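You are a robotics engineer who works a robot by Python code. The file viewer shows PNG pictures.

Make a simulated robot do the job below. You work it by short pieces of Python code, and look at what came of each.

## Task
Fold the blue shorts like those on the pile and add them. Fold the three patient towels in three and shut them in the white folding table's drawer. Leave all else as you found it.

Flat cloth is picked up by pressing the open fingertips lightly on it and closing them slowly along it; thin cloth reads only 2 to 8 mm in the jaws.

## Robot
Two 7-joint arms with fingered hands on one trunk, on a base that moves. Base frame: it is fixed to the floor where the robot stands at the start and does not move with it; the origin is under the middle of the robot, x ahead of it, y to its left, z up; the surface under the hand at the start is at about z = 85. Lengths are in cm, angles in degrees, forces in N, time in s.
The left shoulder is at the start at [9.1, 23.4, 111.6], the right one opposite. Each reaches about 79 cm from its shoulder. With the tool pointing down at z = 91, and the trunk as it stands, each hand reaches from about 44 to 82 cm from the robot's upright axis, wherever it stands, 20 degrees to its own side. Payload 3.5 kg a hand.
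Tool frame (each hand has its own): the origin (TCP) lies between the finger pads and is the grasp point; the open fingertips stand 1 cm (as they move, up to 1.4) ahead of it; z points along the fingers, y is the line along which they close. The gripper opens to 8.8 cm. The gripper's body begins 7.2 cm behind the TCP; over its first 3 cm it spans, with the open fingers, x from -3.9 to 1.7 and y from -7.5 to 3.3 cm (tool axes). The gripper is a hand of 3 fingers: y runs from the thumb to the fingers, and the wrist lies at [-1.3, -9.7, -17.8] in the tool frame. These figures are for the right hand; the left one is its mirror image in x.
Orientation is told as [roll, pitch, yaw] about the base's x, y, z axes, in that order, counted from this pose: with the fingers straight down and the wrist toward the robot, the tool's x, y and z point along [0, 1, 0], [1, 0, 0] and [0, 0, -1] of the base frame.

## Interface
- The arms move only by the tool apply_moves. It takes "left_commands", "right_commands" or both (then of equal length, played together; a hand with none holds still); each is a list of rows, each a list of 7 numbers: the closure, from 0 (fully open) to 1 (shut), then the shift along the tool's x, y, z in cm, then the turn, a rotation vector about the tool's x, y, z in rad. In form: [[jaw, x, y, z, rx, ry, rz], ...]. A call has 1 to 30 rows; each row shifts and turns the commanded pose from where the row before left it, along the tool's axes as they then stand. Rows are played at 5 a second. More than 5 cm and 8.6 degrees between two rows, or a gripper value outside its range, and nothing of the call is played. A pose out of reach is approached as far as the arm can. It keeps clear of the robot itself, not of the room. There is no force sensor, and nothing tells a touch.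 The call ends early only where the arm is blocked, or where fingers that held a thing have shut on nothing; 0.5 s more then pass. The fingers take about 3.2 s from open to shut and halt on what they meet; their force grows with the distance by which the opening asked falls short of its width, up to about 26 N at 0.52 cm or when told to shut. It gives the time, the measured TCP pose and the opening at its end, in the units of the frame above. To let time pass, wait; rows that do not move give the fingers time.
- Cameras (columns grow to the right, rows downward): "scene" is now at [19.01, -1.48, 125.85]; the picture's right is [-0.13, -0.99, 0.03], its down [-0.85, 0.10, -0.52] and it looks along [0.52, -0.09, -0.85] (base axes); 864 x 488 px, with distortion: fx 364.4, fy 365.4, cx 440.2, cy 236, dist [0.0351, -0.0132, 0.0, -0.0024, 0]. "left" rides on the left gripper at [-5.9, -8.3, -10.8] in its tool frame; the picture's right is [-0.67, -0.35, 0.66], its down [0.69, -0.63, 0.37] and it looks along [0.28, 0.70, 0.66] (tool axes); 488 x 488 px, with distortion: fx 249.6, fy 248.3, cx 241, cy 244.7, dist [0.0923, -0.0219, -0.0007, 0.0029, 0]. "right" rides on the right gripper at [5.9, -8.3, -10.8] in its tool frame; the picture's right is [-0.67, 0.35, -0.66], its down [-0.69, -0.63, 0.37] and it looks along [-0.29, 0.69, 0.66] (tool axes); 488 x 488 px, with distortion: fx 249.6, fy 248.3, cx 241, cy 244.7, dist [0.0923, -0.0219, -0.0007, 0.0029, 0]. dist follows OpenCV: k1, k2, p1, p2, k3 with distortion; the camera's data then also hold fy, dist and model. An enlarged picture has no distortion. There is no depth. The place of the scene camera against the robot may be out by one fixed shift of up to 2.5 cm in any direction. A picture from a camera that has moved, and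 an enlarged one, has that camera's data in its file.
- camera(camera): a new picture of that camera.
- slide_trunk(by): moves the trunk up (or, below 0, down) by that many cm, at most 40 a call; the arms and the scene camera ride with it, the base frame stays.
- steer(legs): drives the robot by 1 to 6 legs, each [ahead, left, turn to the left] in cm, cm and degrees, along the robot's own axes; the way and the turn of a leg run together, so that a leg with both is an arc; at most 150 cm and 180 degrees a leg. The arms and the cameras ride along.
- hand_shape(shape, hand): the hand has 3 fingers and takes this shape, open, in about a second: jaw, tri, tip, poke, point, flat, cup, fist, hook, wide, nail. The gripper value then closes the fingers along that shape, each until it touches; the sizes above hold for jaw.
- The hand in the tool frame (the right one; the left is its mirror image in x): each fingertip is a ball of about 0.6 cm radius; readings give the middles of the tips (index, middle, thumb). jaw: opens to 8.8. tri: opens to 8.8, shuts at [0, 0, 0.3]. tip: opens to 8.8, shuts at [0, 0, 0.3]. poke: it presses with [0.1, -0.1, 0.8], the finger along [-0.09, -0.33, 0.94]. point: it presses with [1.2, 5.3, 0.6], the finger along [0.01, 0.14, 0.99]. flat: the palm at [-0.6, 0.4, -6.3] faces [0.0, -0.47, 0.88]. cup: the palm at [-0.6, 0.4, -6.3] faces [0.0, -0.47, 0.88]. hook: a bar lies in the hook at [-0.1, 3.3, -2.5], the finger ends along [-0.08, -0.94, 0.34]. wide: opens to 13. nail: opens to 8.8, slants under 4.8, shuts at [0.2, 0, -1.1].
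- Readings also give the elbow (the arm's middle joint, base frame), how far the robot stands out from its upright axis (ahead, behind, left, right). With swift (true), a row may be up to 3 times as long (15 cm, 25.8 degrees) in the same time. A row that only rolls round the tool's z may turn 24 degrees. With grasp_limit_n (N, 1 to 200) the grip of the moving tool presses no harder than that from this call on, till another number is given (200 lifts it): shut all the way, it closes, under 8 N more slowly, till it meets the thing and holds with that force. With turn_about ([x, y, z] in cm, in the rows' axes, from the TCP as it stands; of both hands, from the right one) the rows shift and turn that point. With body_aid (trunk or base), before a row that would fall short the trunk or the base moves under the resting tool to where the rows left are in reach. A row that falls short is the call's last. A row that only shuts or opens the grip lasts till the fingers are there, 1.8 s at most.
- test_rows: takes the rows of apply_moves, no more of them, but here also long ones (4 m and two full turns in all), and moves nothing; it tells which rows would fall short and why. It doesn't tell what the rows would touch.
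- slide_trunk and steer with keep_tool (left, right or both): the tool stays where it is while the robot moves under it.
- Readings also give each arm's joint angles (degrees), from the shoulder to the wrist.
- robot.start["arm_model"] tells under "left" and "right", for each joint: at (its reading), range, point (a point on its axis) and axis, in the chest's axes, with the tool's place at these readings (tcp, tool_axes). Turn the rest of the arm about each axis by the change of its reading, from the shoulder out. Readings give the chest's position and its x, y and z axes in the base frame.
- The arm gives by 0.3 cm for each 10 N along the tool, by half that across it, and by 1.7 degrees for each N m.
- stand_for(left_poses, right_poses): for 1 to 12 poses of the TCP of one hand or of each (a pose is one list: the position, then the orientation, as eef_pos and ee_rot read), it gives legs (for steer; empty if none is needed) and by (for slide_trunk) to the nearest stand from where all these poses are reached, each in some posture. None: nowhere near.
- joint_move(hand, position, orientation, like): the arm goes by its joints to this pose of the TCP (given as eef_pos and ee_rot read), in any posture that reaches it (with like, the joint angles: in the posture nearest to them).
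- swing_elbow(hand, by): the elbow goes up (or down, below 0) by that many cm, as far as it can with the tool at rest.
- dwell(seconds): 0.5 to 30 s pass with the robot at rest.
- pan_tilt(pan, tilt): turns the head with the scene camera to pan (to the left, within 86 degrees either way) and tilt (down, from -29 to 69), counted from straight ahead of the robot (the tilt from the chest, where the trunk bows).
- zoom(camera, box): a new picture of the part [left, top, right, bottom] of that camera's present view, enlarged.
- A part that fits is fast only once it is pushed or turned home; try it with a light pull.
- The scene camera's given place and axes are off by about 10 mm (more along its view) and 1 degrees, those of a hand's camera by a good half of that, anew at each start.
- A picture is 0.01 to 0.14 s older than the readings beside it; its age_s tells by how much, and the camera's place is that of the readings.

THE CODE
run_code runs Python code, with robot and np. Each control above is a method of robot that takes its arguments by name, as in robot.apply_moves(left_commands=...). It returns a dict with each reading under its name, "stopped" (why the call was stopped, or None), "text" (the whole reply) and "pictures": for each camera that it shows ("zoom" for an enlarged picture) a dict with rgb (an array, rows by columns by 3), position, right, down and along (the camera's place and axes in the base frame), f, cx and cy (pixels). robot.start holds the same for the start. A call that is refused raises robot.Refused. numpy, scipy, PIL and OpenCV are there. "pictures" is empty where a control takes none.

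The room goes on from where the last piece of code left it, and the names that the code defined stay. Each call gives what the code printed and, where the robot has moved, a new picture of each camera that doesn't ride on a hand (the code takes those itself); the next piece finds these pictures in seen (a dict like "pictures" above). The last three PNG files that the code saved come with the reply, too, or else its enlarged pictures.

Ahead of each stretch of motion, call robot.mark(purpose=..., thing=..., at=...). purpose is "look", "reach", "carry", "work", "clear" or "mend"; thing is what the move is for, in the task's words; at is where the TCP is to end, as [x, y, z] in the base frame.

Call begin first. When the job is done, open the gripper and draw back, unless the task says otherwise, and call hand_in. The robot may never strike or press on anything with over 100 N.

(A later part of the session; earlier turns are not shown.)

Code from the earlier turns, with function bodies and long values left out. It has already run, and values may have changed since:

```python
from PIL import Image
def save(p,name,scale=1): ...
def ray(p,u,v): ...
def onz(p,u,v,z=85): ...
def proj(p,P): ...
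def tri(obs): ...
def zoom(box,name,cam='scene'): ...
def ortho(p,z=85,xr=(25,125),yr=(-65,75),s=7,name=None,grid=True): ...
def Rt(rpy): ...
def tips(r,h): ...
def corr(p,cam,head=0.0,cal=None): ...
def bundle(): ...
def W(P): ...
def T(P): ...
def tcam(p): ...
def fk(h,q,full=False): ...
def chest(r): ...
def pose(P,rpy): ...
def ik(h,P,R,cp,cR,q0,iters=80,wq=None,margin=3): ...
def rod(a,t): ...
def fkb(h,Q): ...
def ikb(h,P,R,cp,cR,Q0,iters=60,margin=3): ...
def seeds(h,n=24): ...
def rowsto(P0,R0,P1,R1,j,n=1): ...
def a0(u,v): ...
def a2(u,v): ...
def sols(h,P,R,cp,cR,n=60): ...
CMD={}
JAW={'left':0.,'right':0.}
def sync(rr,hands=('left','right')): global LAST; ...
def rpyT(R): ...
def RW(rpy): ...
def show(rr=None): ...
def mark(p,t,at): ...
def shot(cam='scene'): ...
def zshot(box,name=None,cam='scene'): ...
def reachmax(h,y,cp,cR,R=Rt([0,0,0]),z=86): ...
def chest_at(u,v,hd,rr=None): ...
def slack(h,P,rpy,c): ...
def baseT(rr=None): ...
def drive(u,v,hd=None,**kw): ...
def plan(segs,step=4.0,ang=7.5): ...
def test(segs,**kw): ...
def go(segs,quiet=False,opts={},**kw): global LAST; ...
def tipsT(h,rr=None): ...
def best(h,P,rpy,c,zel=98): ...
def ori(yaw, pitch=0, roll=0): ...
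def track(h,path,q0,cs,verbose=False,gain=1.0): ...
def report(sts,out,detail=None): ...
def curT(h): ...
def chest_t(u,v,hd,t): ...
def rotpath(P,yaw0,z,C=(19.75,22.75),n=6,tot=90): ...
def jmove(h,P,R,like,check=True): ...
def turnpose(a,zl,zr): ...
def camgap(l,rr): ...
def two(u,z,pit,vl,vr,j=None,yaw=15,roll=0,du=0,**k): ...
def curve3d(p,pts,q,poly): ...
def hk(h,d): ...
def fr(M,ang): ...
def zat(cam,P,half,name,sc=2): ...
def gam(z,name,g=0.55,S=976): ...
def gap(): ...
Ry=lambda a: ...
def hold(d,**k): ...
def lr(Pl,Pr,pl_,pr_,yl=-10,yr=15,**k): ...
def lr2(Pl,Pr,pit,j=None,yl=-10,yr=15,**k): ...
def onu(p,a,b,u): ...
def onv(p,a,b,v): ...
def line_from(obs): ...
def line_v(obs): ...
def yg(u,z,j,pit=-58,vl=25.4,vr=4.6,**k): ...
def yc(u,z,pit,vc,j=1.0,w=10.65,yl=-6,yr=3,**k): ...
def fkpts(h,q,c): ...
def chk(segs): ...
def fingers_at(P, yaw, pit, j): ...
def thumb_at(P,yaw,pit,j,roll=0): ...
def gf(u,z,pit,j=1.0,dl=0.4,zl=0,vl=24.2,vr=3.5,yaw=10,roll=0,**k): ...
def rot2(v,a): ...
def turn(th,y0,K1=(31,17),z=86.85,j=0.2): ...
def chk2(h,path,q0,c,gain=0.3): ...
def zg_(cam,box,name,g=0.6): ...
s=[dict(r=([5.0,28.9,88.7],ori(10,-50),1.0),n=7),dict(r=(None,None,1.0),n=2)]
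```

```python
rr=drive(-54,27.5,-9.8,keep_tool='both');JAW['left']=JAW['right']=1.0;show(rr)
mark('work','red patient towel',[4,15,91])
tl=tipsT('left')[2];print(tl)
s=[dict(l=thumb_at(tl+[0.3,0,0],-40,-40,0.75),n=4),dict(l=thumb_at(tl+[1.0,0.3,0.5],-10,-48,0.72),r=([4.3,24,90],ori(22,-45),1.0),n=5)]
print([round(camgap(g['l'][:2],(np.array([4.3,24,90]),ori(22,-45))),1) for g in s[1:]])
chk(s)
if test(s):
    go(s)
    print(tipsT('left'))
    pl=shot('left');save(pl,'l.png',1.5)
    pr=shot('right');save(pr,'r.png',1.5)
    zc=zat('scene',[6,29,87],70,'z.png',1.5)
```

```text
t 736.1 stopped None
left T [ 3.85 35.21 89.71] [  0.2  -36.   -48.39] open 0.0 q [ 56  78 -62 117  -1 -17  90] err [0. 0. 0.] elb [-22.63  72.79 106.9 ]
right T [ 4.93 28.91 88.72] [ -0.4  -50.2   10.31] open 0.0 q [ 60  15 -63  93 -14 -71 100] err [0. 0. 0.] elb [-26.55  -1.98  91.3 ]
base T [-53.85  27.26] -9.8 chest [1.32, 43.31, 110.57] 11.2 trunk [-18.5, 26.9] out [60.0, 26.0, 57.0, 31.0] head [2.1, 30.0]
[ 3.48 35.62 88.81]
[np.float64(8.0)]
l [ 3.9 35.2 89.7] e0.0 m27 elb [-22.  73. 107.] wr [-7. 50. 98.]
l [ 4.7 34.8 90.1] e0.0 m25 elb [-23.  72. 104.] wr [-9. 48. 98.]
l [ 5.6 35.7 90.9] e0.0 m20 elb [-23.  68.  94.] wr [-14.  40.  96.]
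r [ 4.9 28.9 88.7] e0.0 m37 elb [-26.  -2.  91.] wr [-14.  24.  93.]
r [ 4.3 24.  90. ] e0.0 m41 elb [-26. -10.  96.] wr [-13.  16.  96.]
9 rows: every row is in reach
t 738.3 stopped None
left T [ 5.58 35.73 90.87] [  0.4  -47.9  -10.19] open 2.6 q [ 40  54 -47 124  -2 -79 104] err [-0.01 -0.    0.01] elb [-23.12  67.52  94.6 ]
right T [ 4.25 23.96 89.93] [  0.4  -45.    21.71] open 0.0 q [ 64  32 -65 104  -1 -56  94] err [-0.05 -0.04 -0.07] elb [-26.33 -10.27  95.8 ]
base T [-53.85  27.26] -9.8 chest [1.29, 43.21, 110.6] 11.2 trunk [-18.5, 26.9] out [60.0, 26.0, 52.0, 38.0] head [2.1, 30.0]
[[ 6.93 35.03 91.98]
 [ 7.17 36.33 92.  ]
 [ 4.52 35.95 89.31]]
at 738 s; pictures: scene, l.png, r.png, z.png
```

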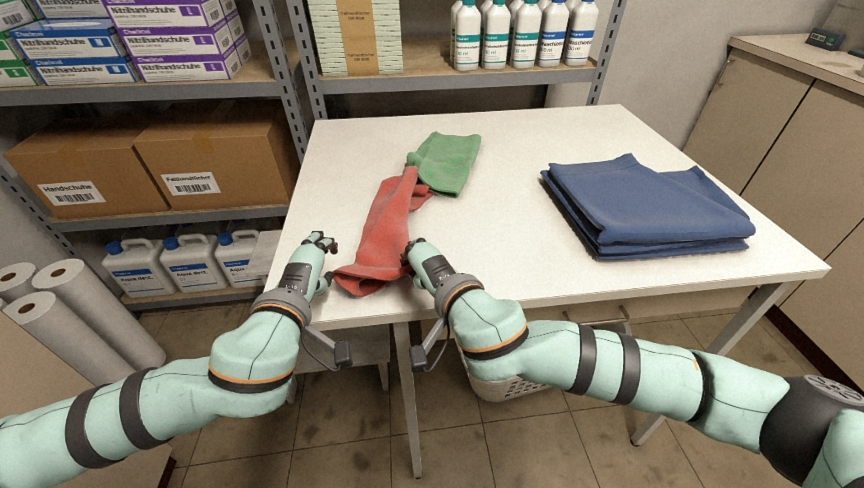

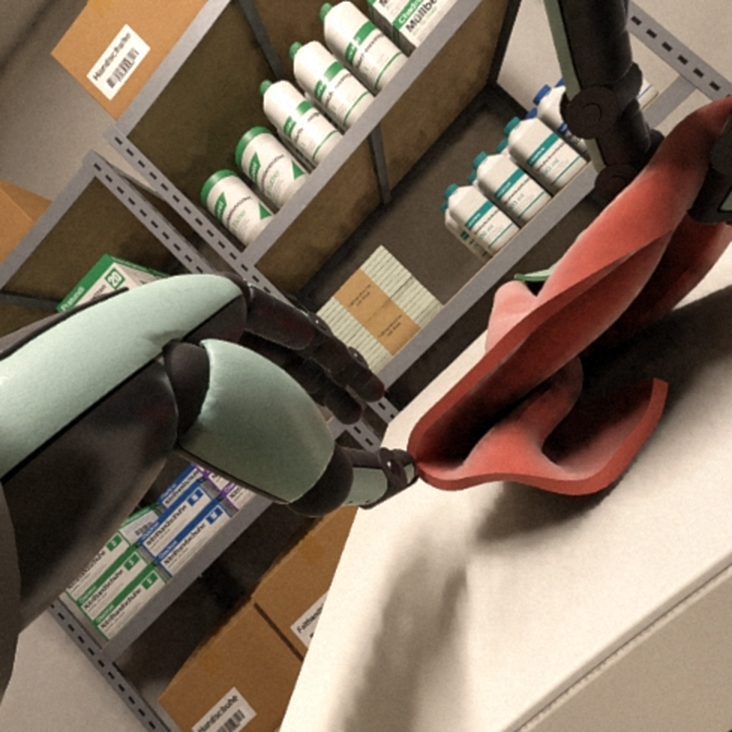

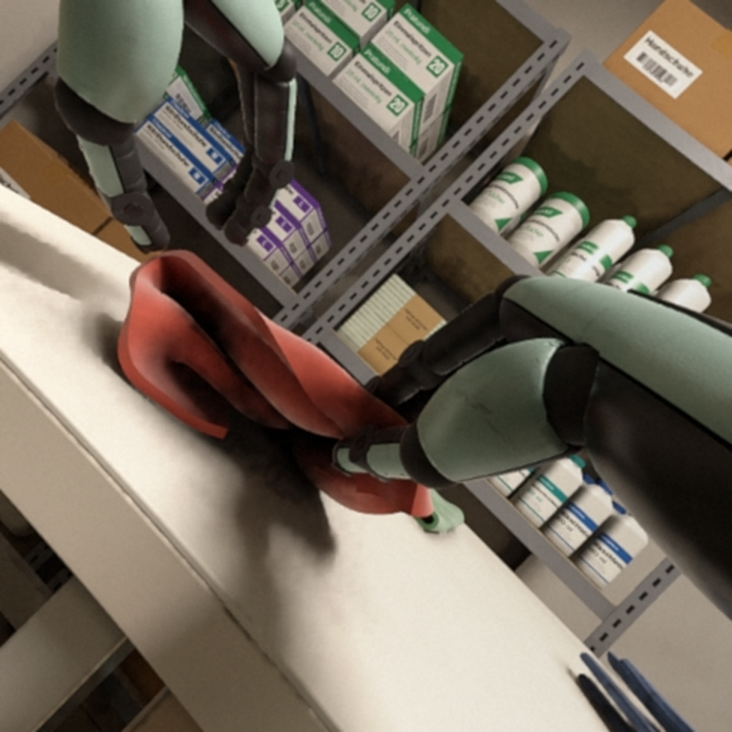

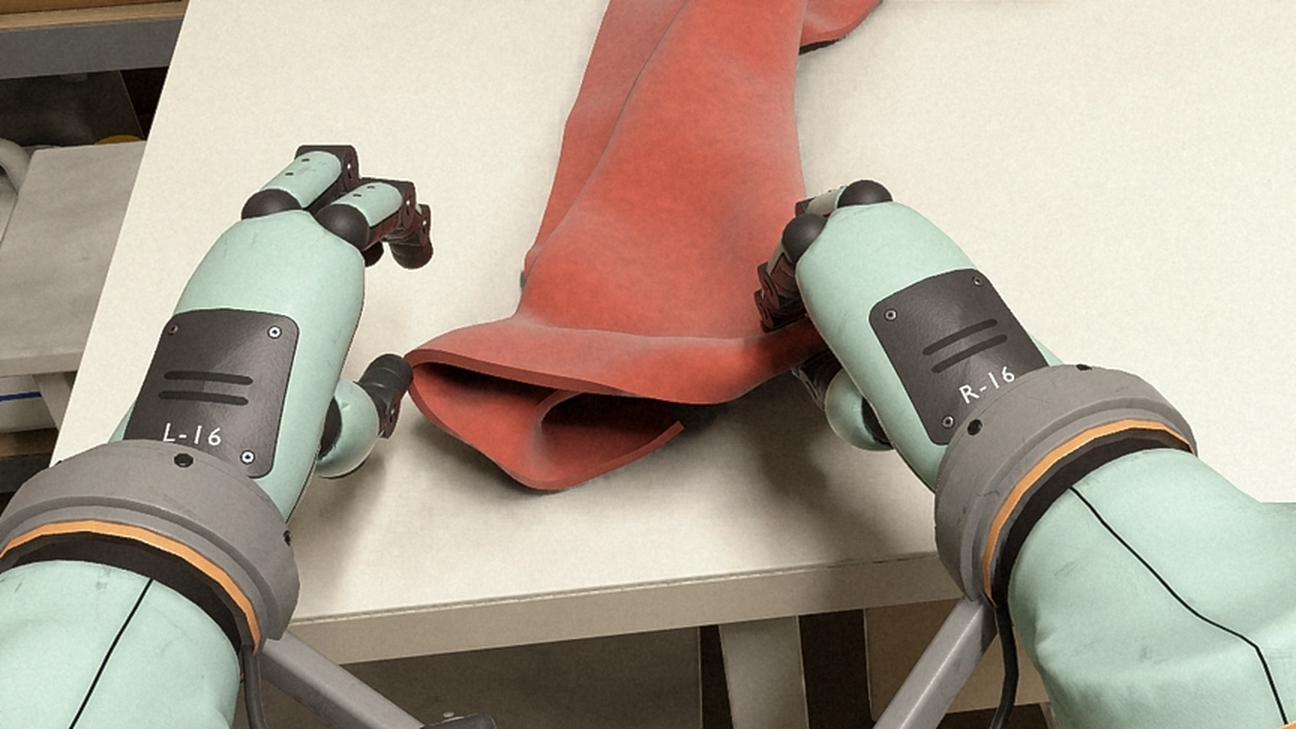

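```python
import inspect
show()
p=shot('scene');save(p,'s.png',1.5)
l=shot('left');r=shot('right')
im=np.concatenate([l['rgb'],r['rgb']],1).astype(float)/255
Image.fromarray((im**0.7*255).astype(np.uint8)).resize((1708,854),Image.LANCZOS).save('h.png')
z=zat('scene',[15,25,87],110,'z.png',2)
```

```text
t 738.3 stopped None
left T [ 5.58 35.73 90.87] [  0.4  -47.9  -10.19] open 2.6 q [ 40  54 -47 124  -2 -79 104] err [-0.01 -0.    0.01] elb [-23.12  67.52  94.6 ]
right T [ 4.25 23.96 89.93] [  0.4  -45.    21.71] open 0.0 q [ 64  32 -65 104  -1 -56  94] err [-0.05 -0.04 -0.07] elb [-26.33 -10.27  95.8 ]
base T [-53.85  27.26] -9.8 chest [1.29, 43.21, 110.6] 11.2 trunk [-18.5, 26.9] out [60.0, 26.0, 52.0, 38.0] head [2.1, 30.0]
at 738 s; pictures: s.png, h.png, z.png
```

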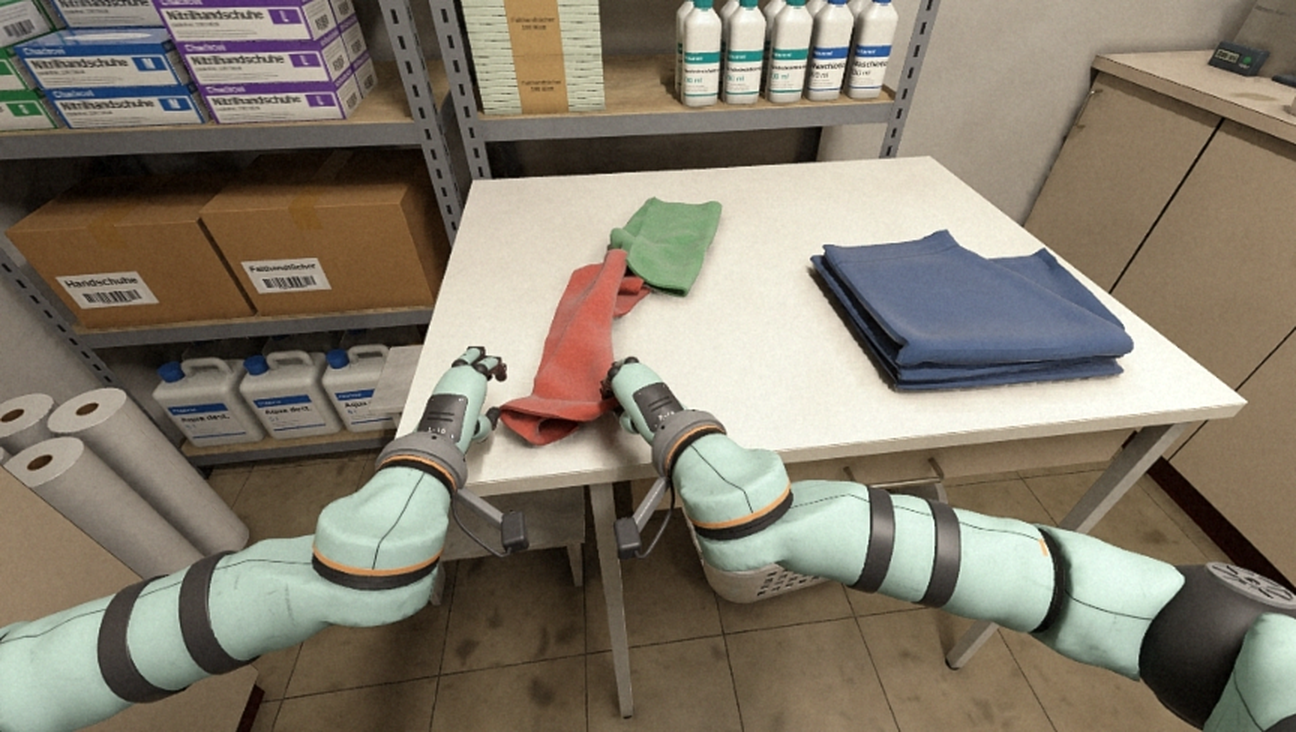

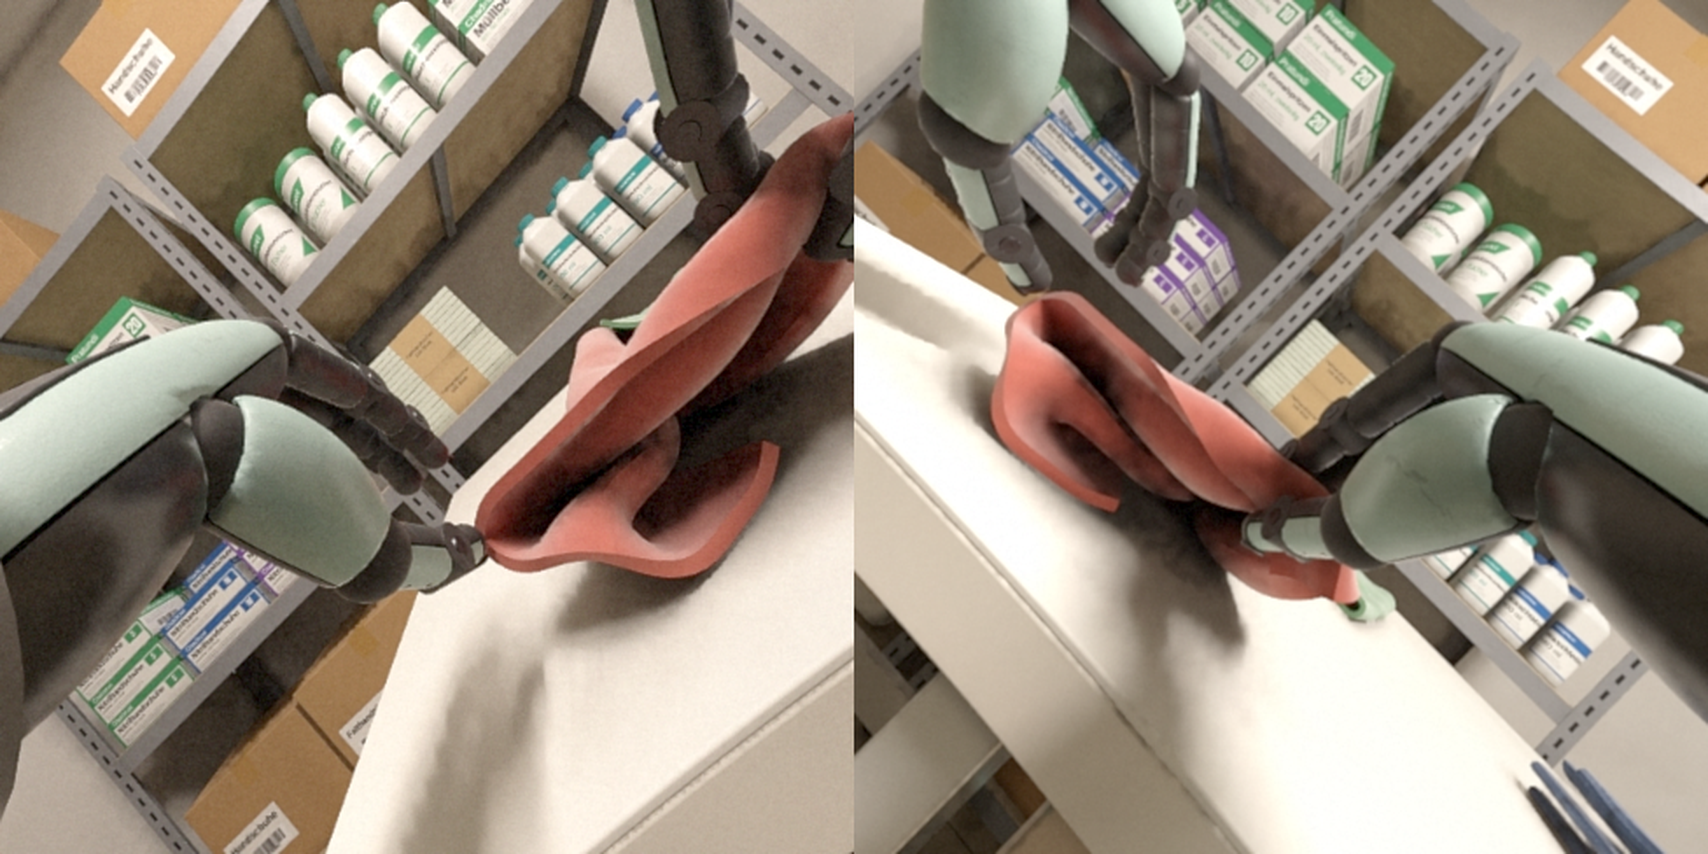

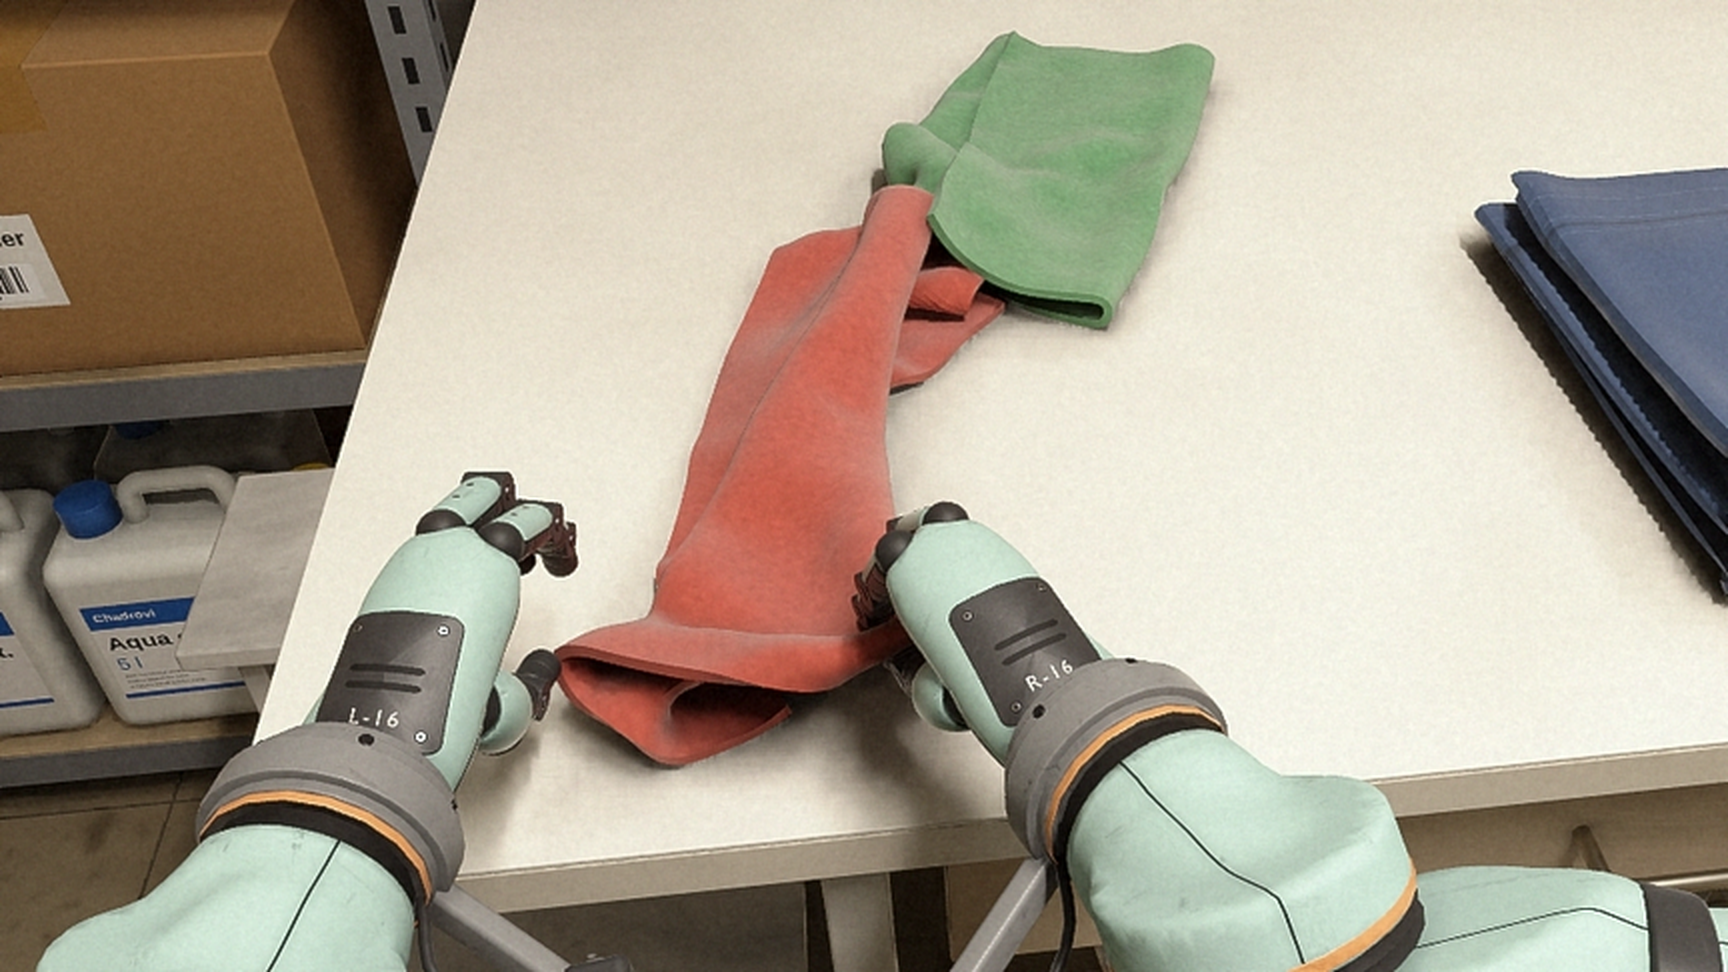

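```python
segs=[dict(r=([4.5,19,93],ori(20,-45),1.0),n=3),dict(r=([4,12,93],ori(16,-45),1.0),n=4),dict(r=([2.5,6,90.5],ori(12,-45),1.0),n=4)]
if test(segs):
    mark('work','red patient towel',[2.5,6,90.5]);go(segs)
l=shot('left');r=shot('right')
def both(name='h.png',g=0.7):
    global l,r
    l=shot('left');r=shot('right')
    im=np.concatenate([l['rgb'],r['rgb']],1).astype(float)/255
    Image.fromarray((im**g*255).astype(np.uint8)).resize((1708,854),Image.LANCZOS).save(name)
both()
z=zat('scene',[15,20,87],110,'z.png',2)
```

```text
11 rows: every row is in reach
t 741.4 stopped None
left T [ 5.57 35.66 90.88] [  0.4  -47.9  -10.39] open 2.6 q [ 40  54 -47 124  -2 -79 104] err [-0.02 -0.07  0.02] elb [-23.02  67.55  94.6 ]
right T [ 2.5   5.93 90.49] [  0.1  -44.8   11.81] open 0.0 q [ 52  57 -56 116  -2 -51  97] err [ 0.   -0.07 -0.01] elb [-34.91 -21.24  98.5 ]
base T [-53.85  27.26] -9.8 chest [1.28, 43.17, 110.55] 11.2 trunk [-18.5, 26.9] out [61.0, 26.0, 52.0, 51.0] head [2.1, 30.0]
at 741 s; pictures: scene, h.png, z.png
```

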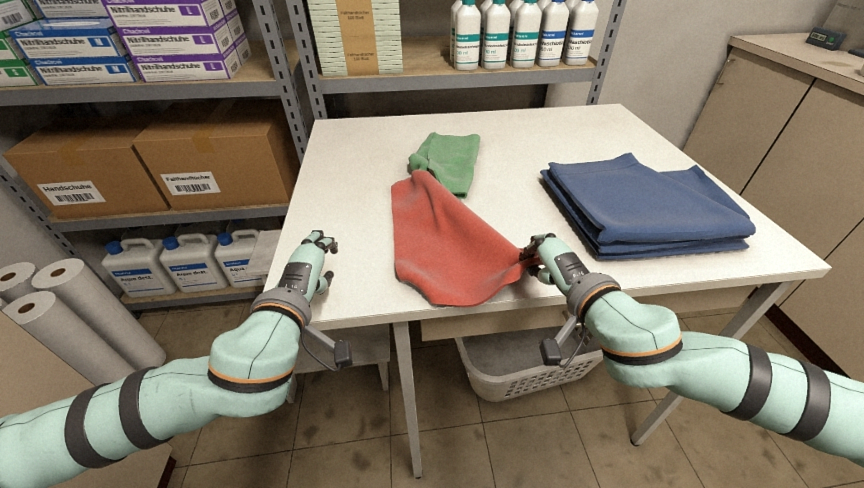

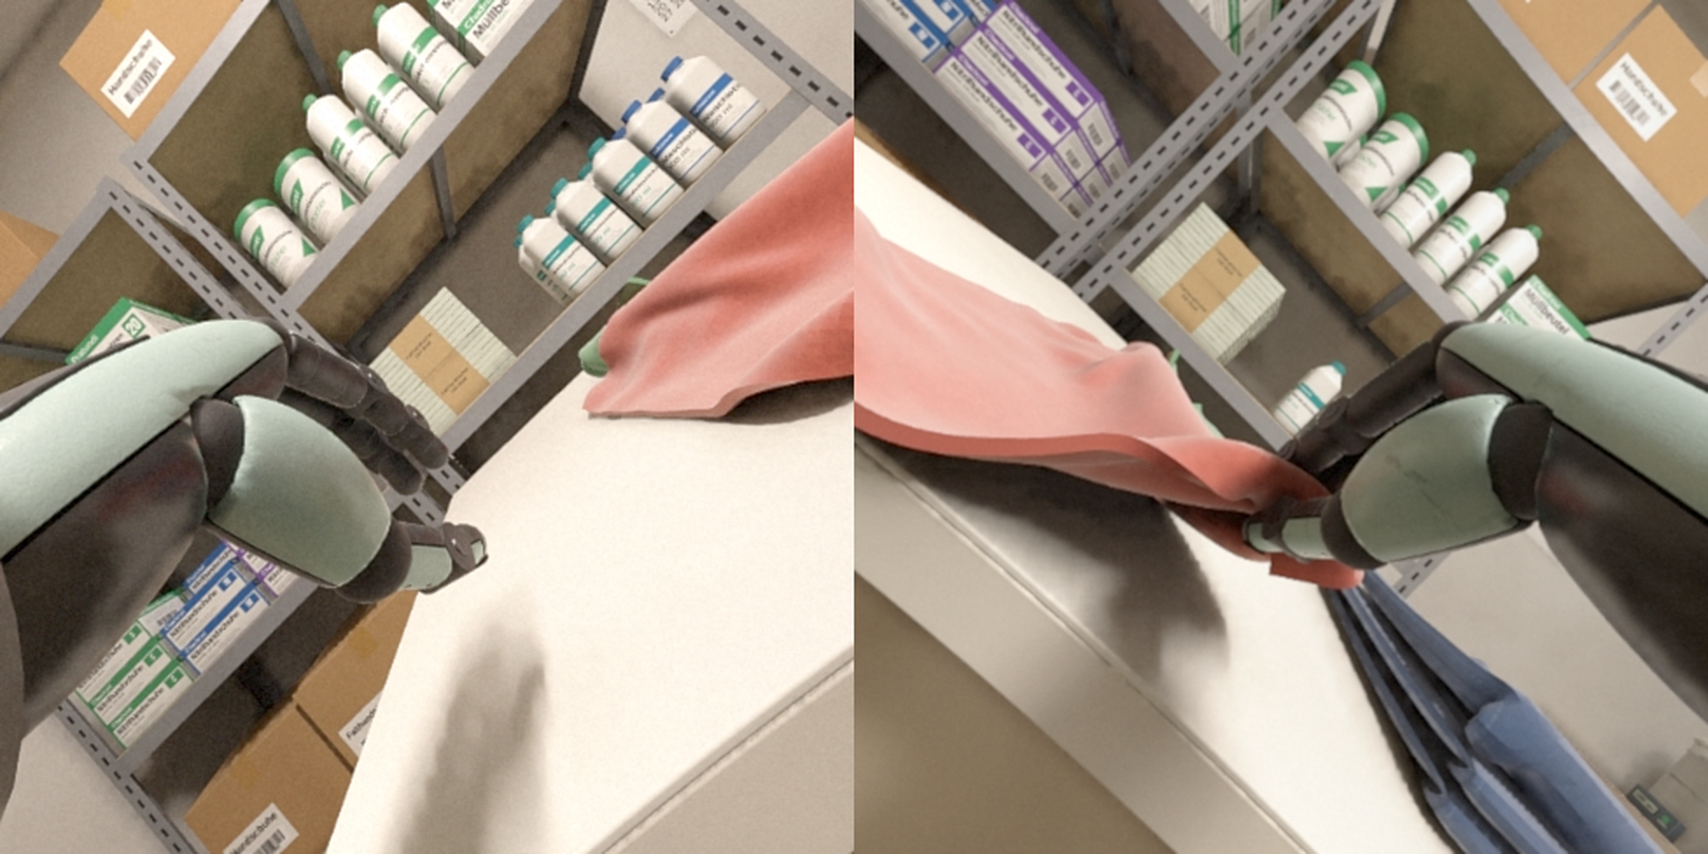

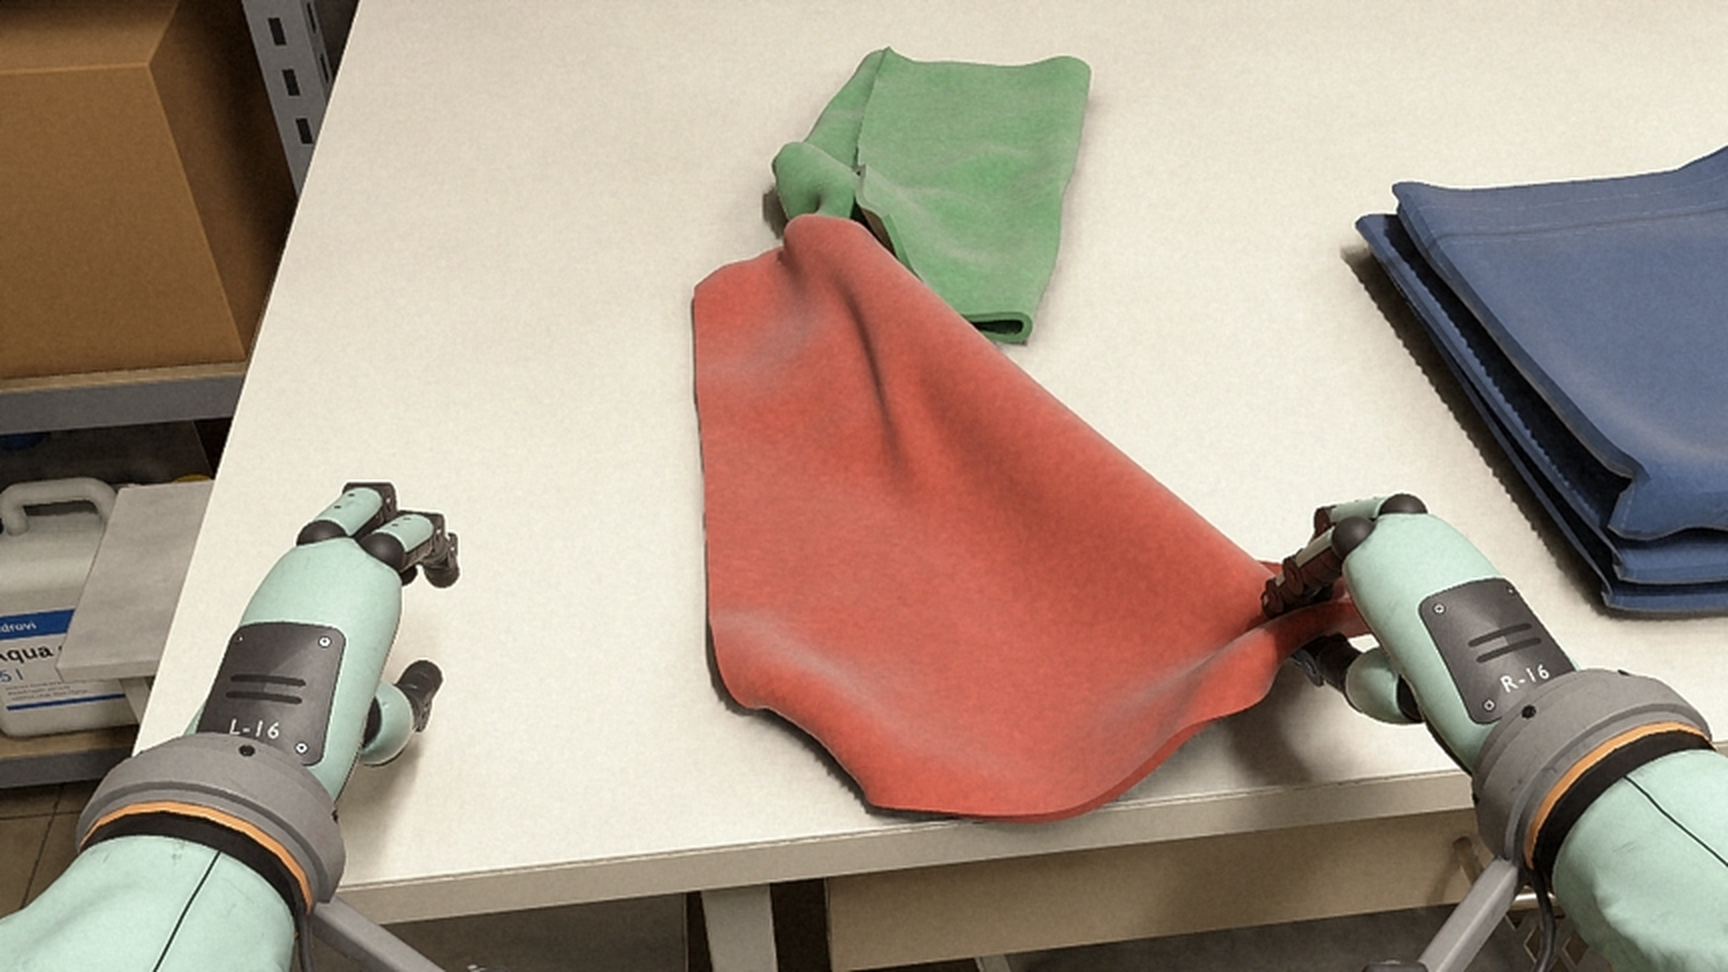

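```python
p=shot('scene');zs=zshot([370,120,560,320]);ortho(zs,85.5,(-10,62),(-8,42),14,'o.png')
zl=zg_('left',[320,60,488,260],'zl.png')
zr=zg_('right',[0,130,310,360],'zr.png')
```

```text
at 741 s; pictures: o.png, zl.png, zr.png
```

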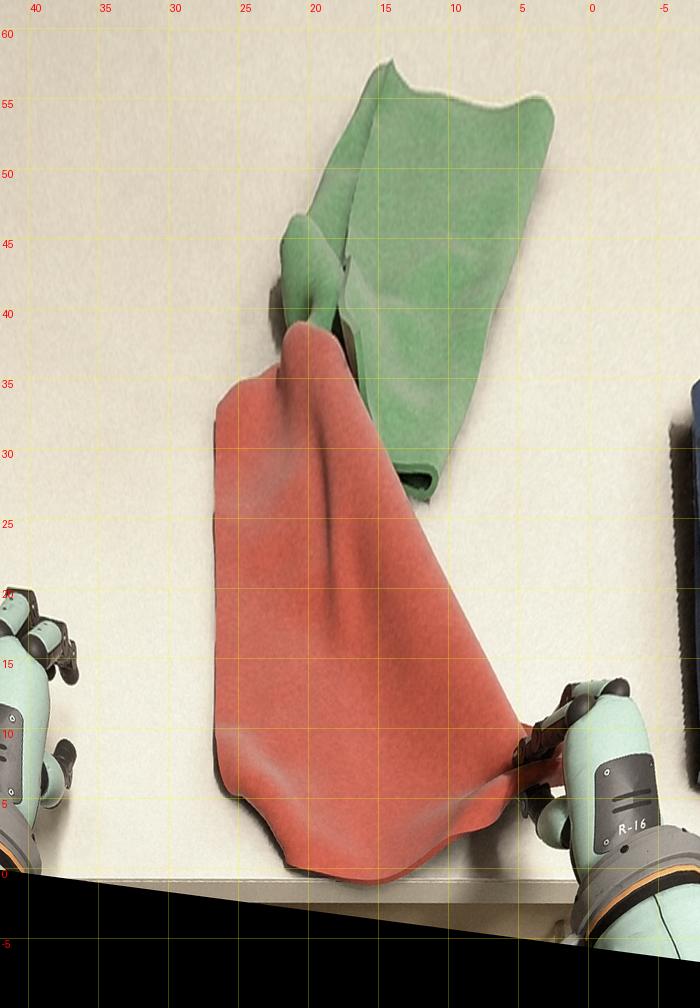

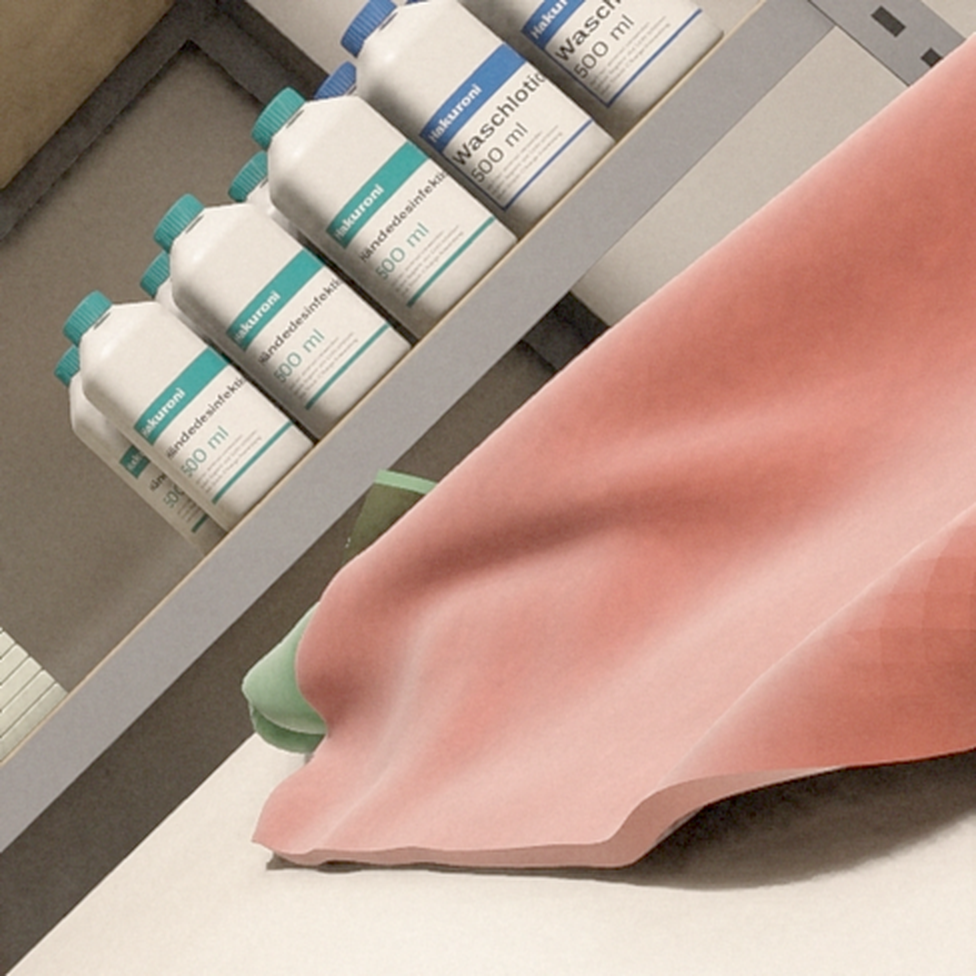

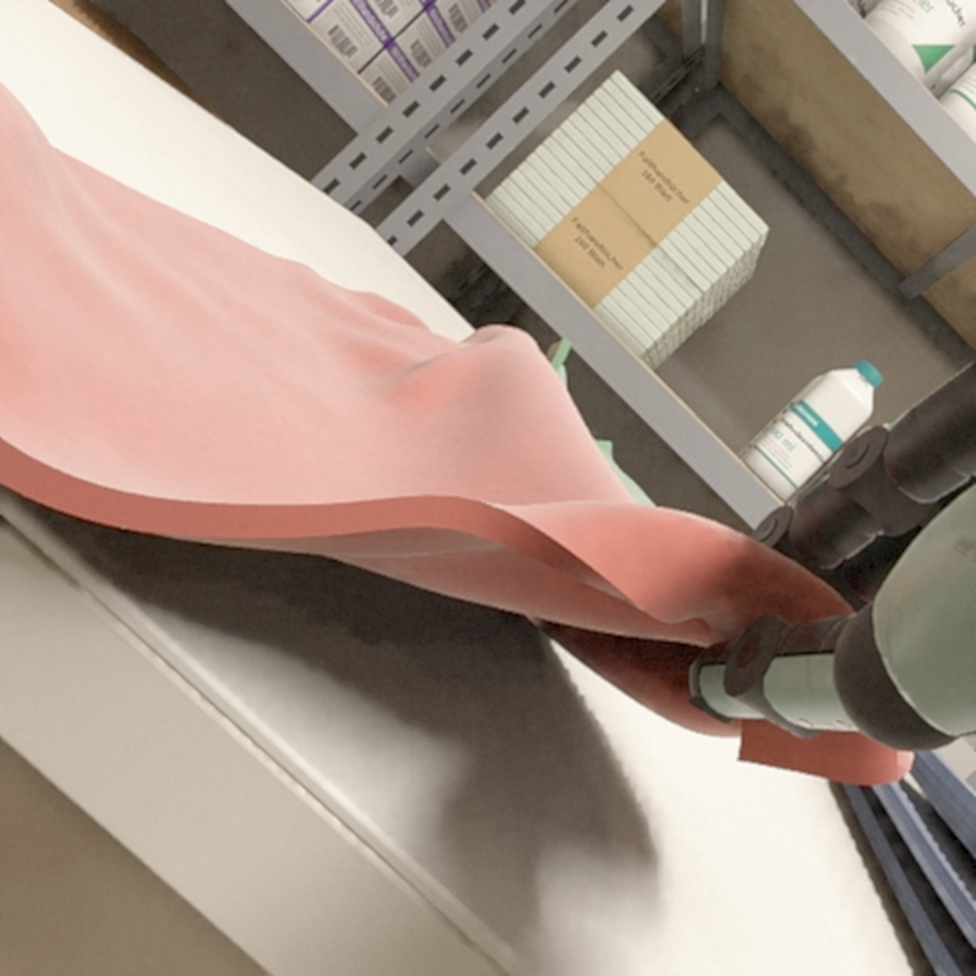

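```python
z=zat('scene',[37,19,87],42,'z.png',2)
z2=zat('scene',[3,14,87],70,'z2.png',2)
```

```text
at 741 s; pictures: z.png, z2.png
```

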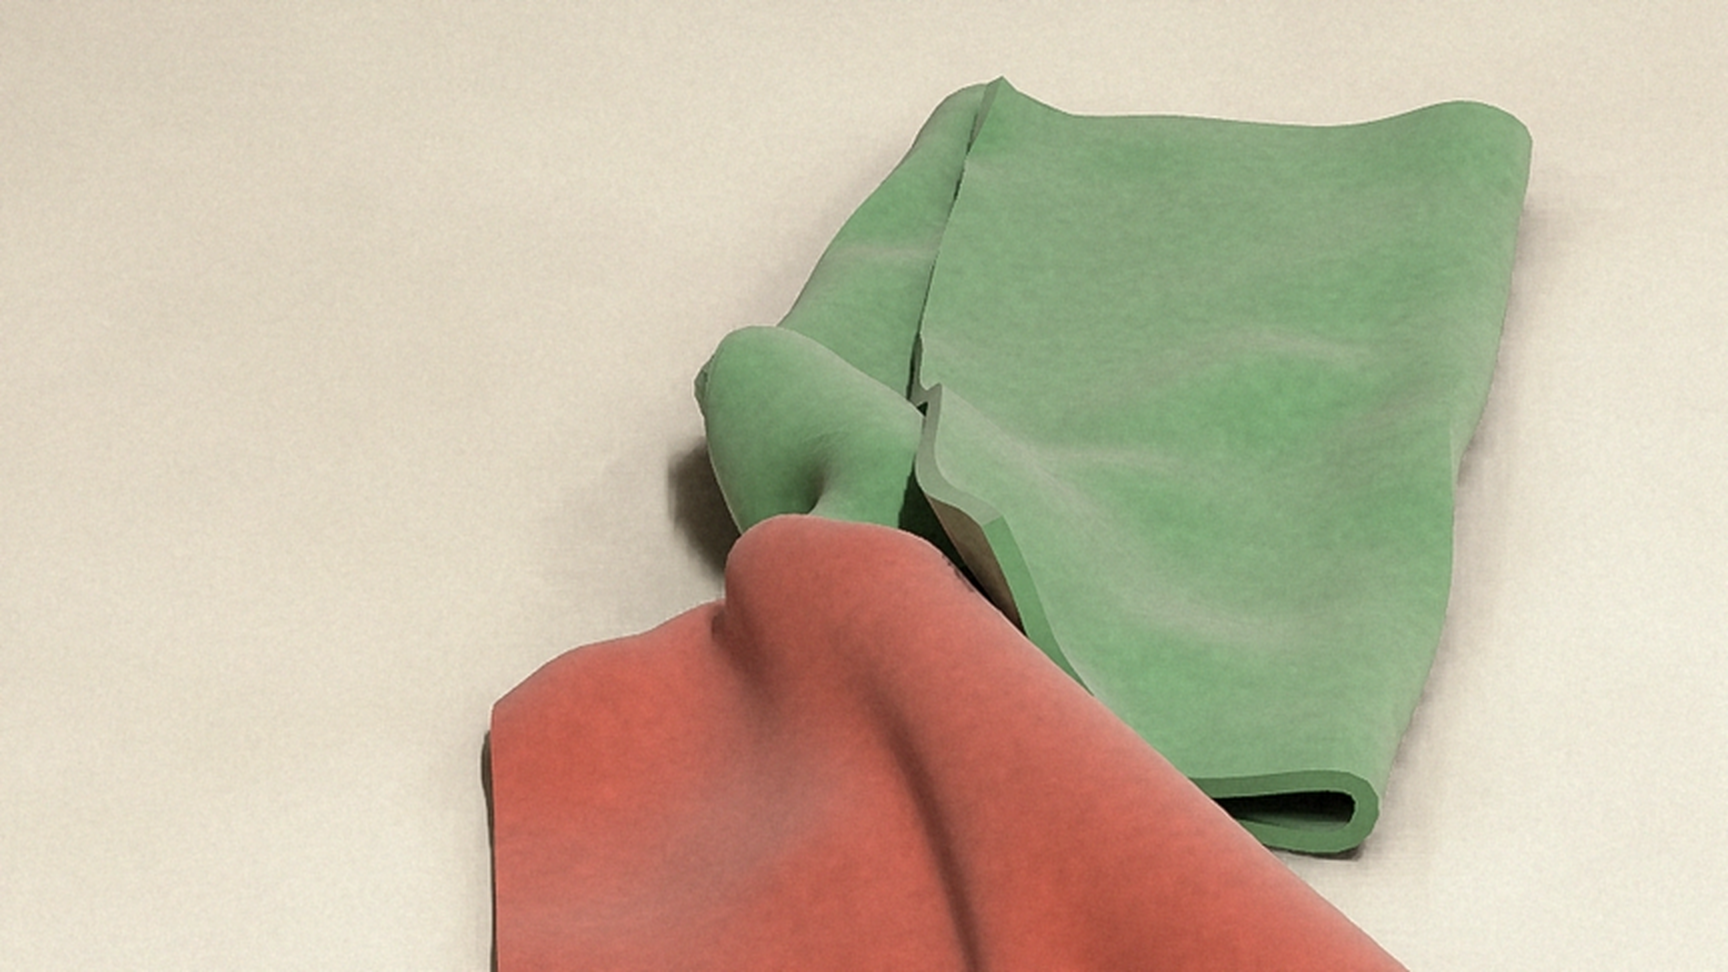

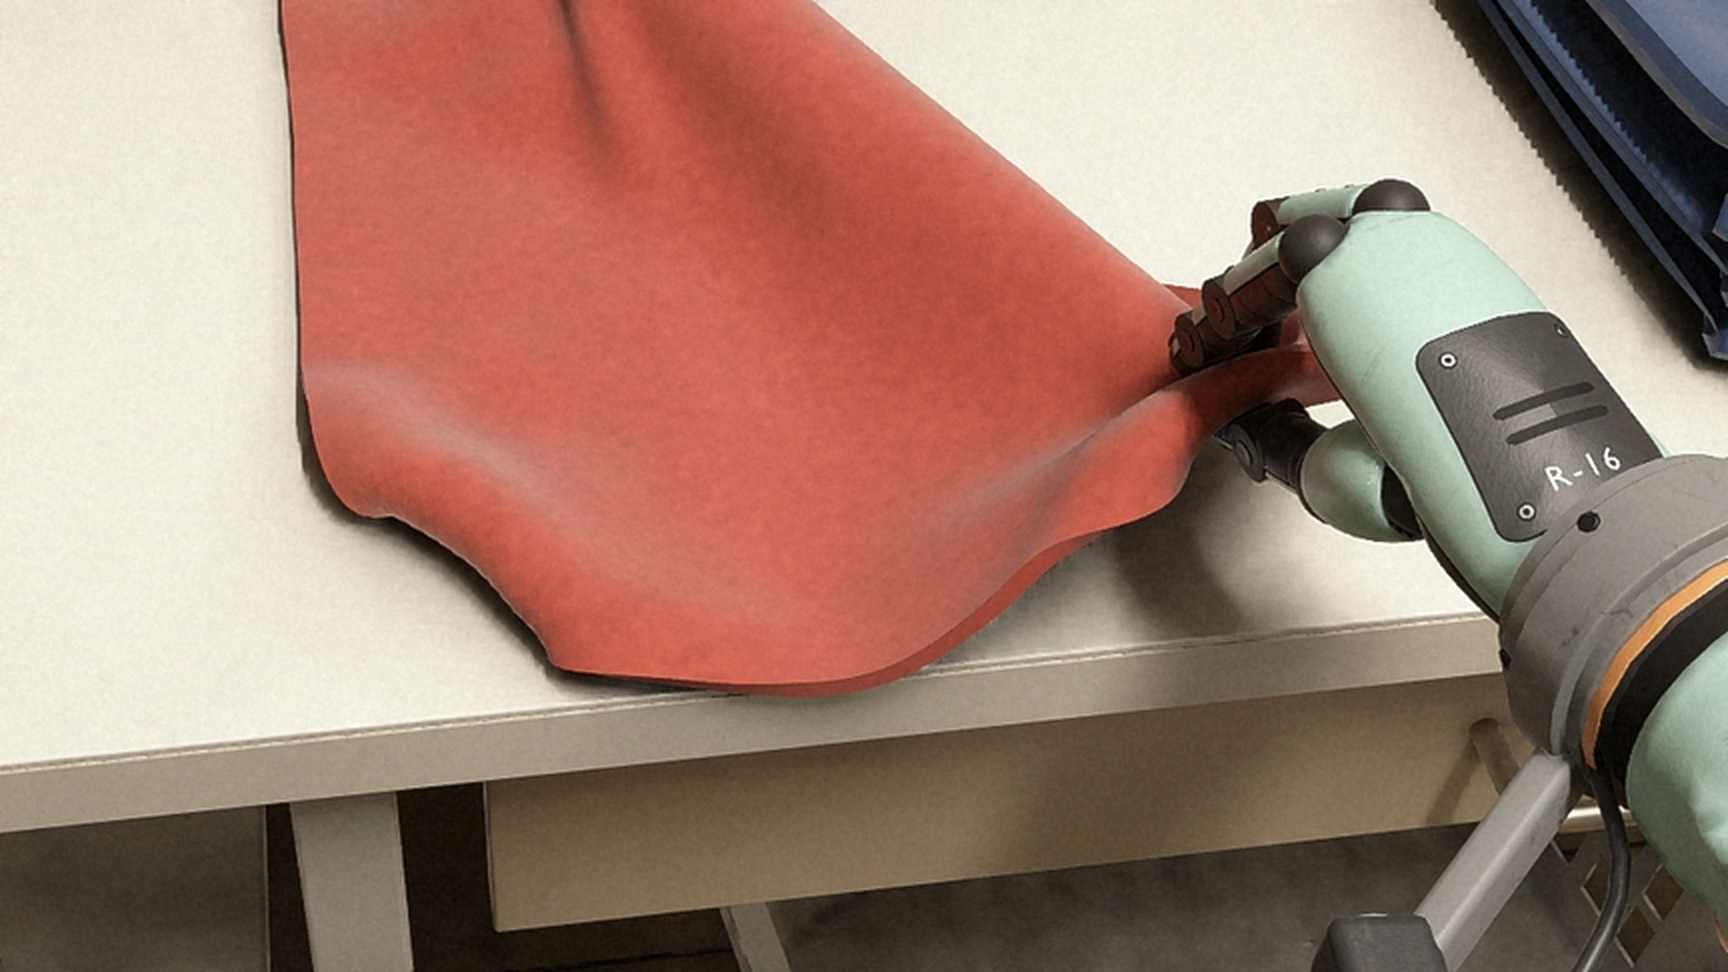

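```python
fa=fingers_at
segs=[dict(l=([5.5,29,92],ori(-12,-20),0.62),n=4),
      dict(l=fa([8.5,23.8,88.5],-14,8,0.6),n=4),
      dict(l=fa([8.5,23.8,85.95],-14,8,0.6),n=3),
      dict(l=fa([3.8,26.6,85.95],-14,8,0.6),r=([0,7,89.5],ori(12,-45),1.0),n=6),
      dict(l=fa([3.2,26.8,89.5],-14,0,0.55),n=2)]
print([round(camgap(s['l'],([1,6.5,90],ori(12,-45))),1) for s in segs]);chk(segs)
if test(segs):
    mark('work','red patient towel',segs[3]['l'][0]);go(segs)
z=zat('scene',[8,18,87],90,'z.png',2);both()
```

```text
[np.float64(19.0), np.float64(18.9), np.float64(17.7), np.float64(17.0), np.float64(17.7)]
l [ 5.6 35.7 90.9] e0.0 m20 elb [-23.  68.  94.] wr [-14.  40.  96.]
l [ 5.5 29.  92. ] e0.0 m20 elb [-16.  60.  97.] wr [ -9.  33. 105.]
l [ 6.3 24.4 89.1] e0.0 m32 elb [-13.  52. 100.] wr [ -0.  27. 108.]
l [ 6.3 24.4 86.6] e0.0 m53 elb [-14.  52.  99.] wr [ -0.  27. 106.]
l [ 1.6 27.2 86.6] e0.0 m41 elb [-15.  56.  97.] wr [ -5.  30. 106.]
l [ 0.7 27.4 89.8] e0.0 m31 elb [-15.  57.  98.] wr [ -8.  31. 108.]
r [ 2.5  6.  90.5] e0.0 m28 elb [-35. -21.  98.] wr [-16.   1.  96.]
r [ 0.   7.  89.5] e0.0 m24 elb [-36. -21.  97.] wr [-19.   2.  95.]
19 rows: every row is in reach
t 746.4 stopped None
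left T [ 0.73 27.44 89.82] [  0.2   -0.1  -13.79] open 3.88 q [  63   40  -42  113   75 -118  100] err [0.03 0.01 0.04] elb [-14.88  57.28  98.  ]
right T [ 0.02  6.95 89.49] [  0.1  -44.8   11.81] open 0.0 q [ 49  57 -56 121  -4 -55  99] err [ 0.02 -0.05 -0.01] elb [-36.05 -21.28  97.5 ]
base T [-53.85  27.26] -9.8 chest [1.27, 43.13, 110.61] 11.2 trunk [-18.5, 26.9] out [59.0, 26.0, 43.0, 52.0] head [2.1, 30.0]
at 746 s; pictures: scene, z.png, h.png
```

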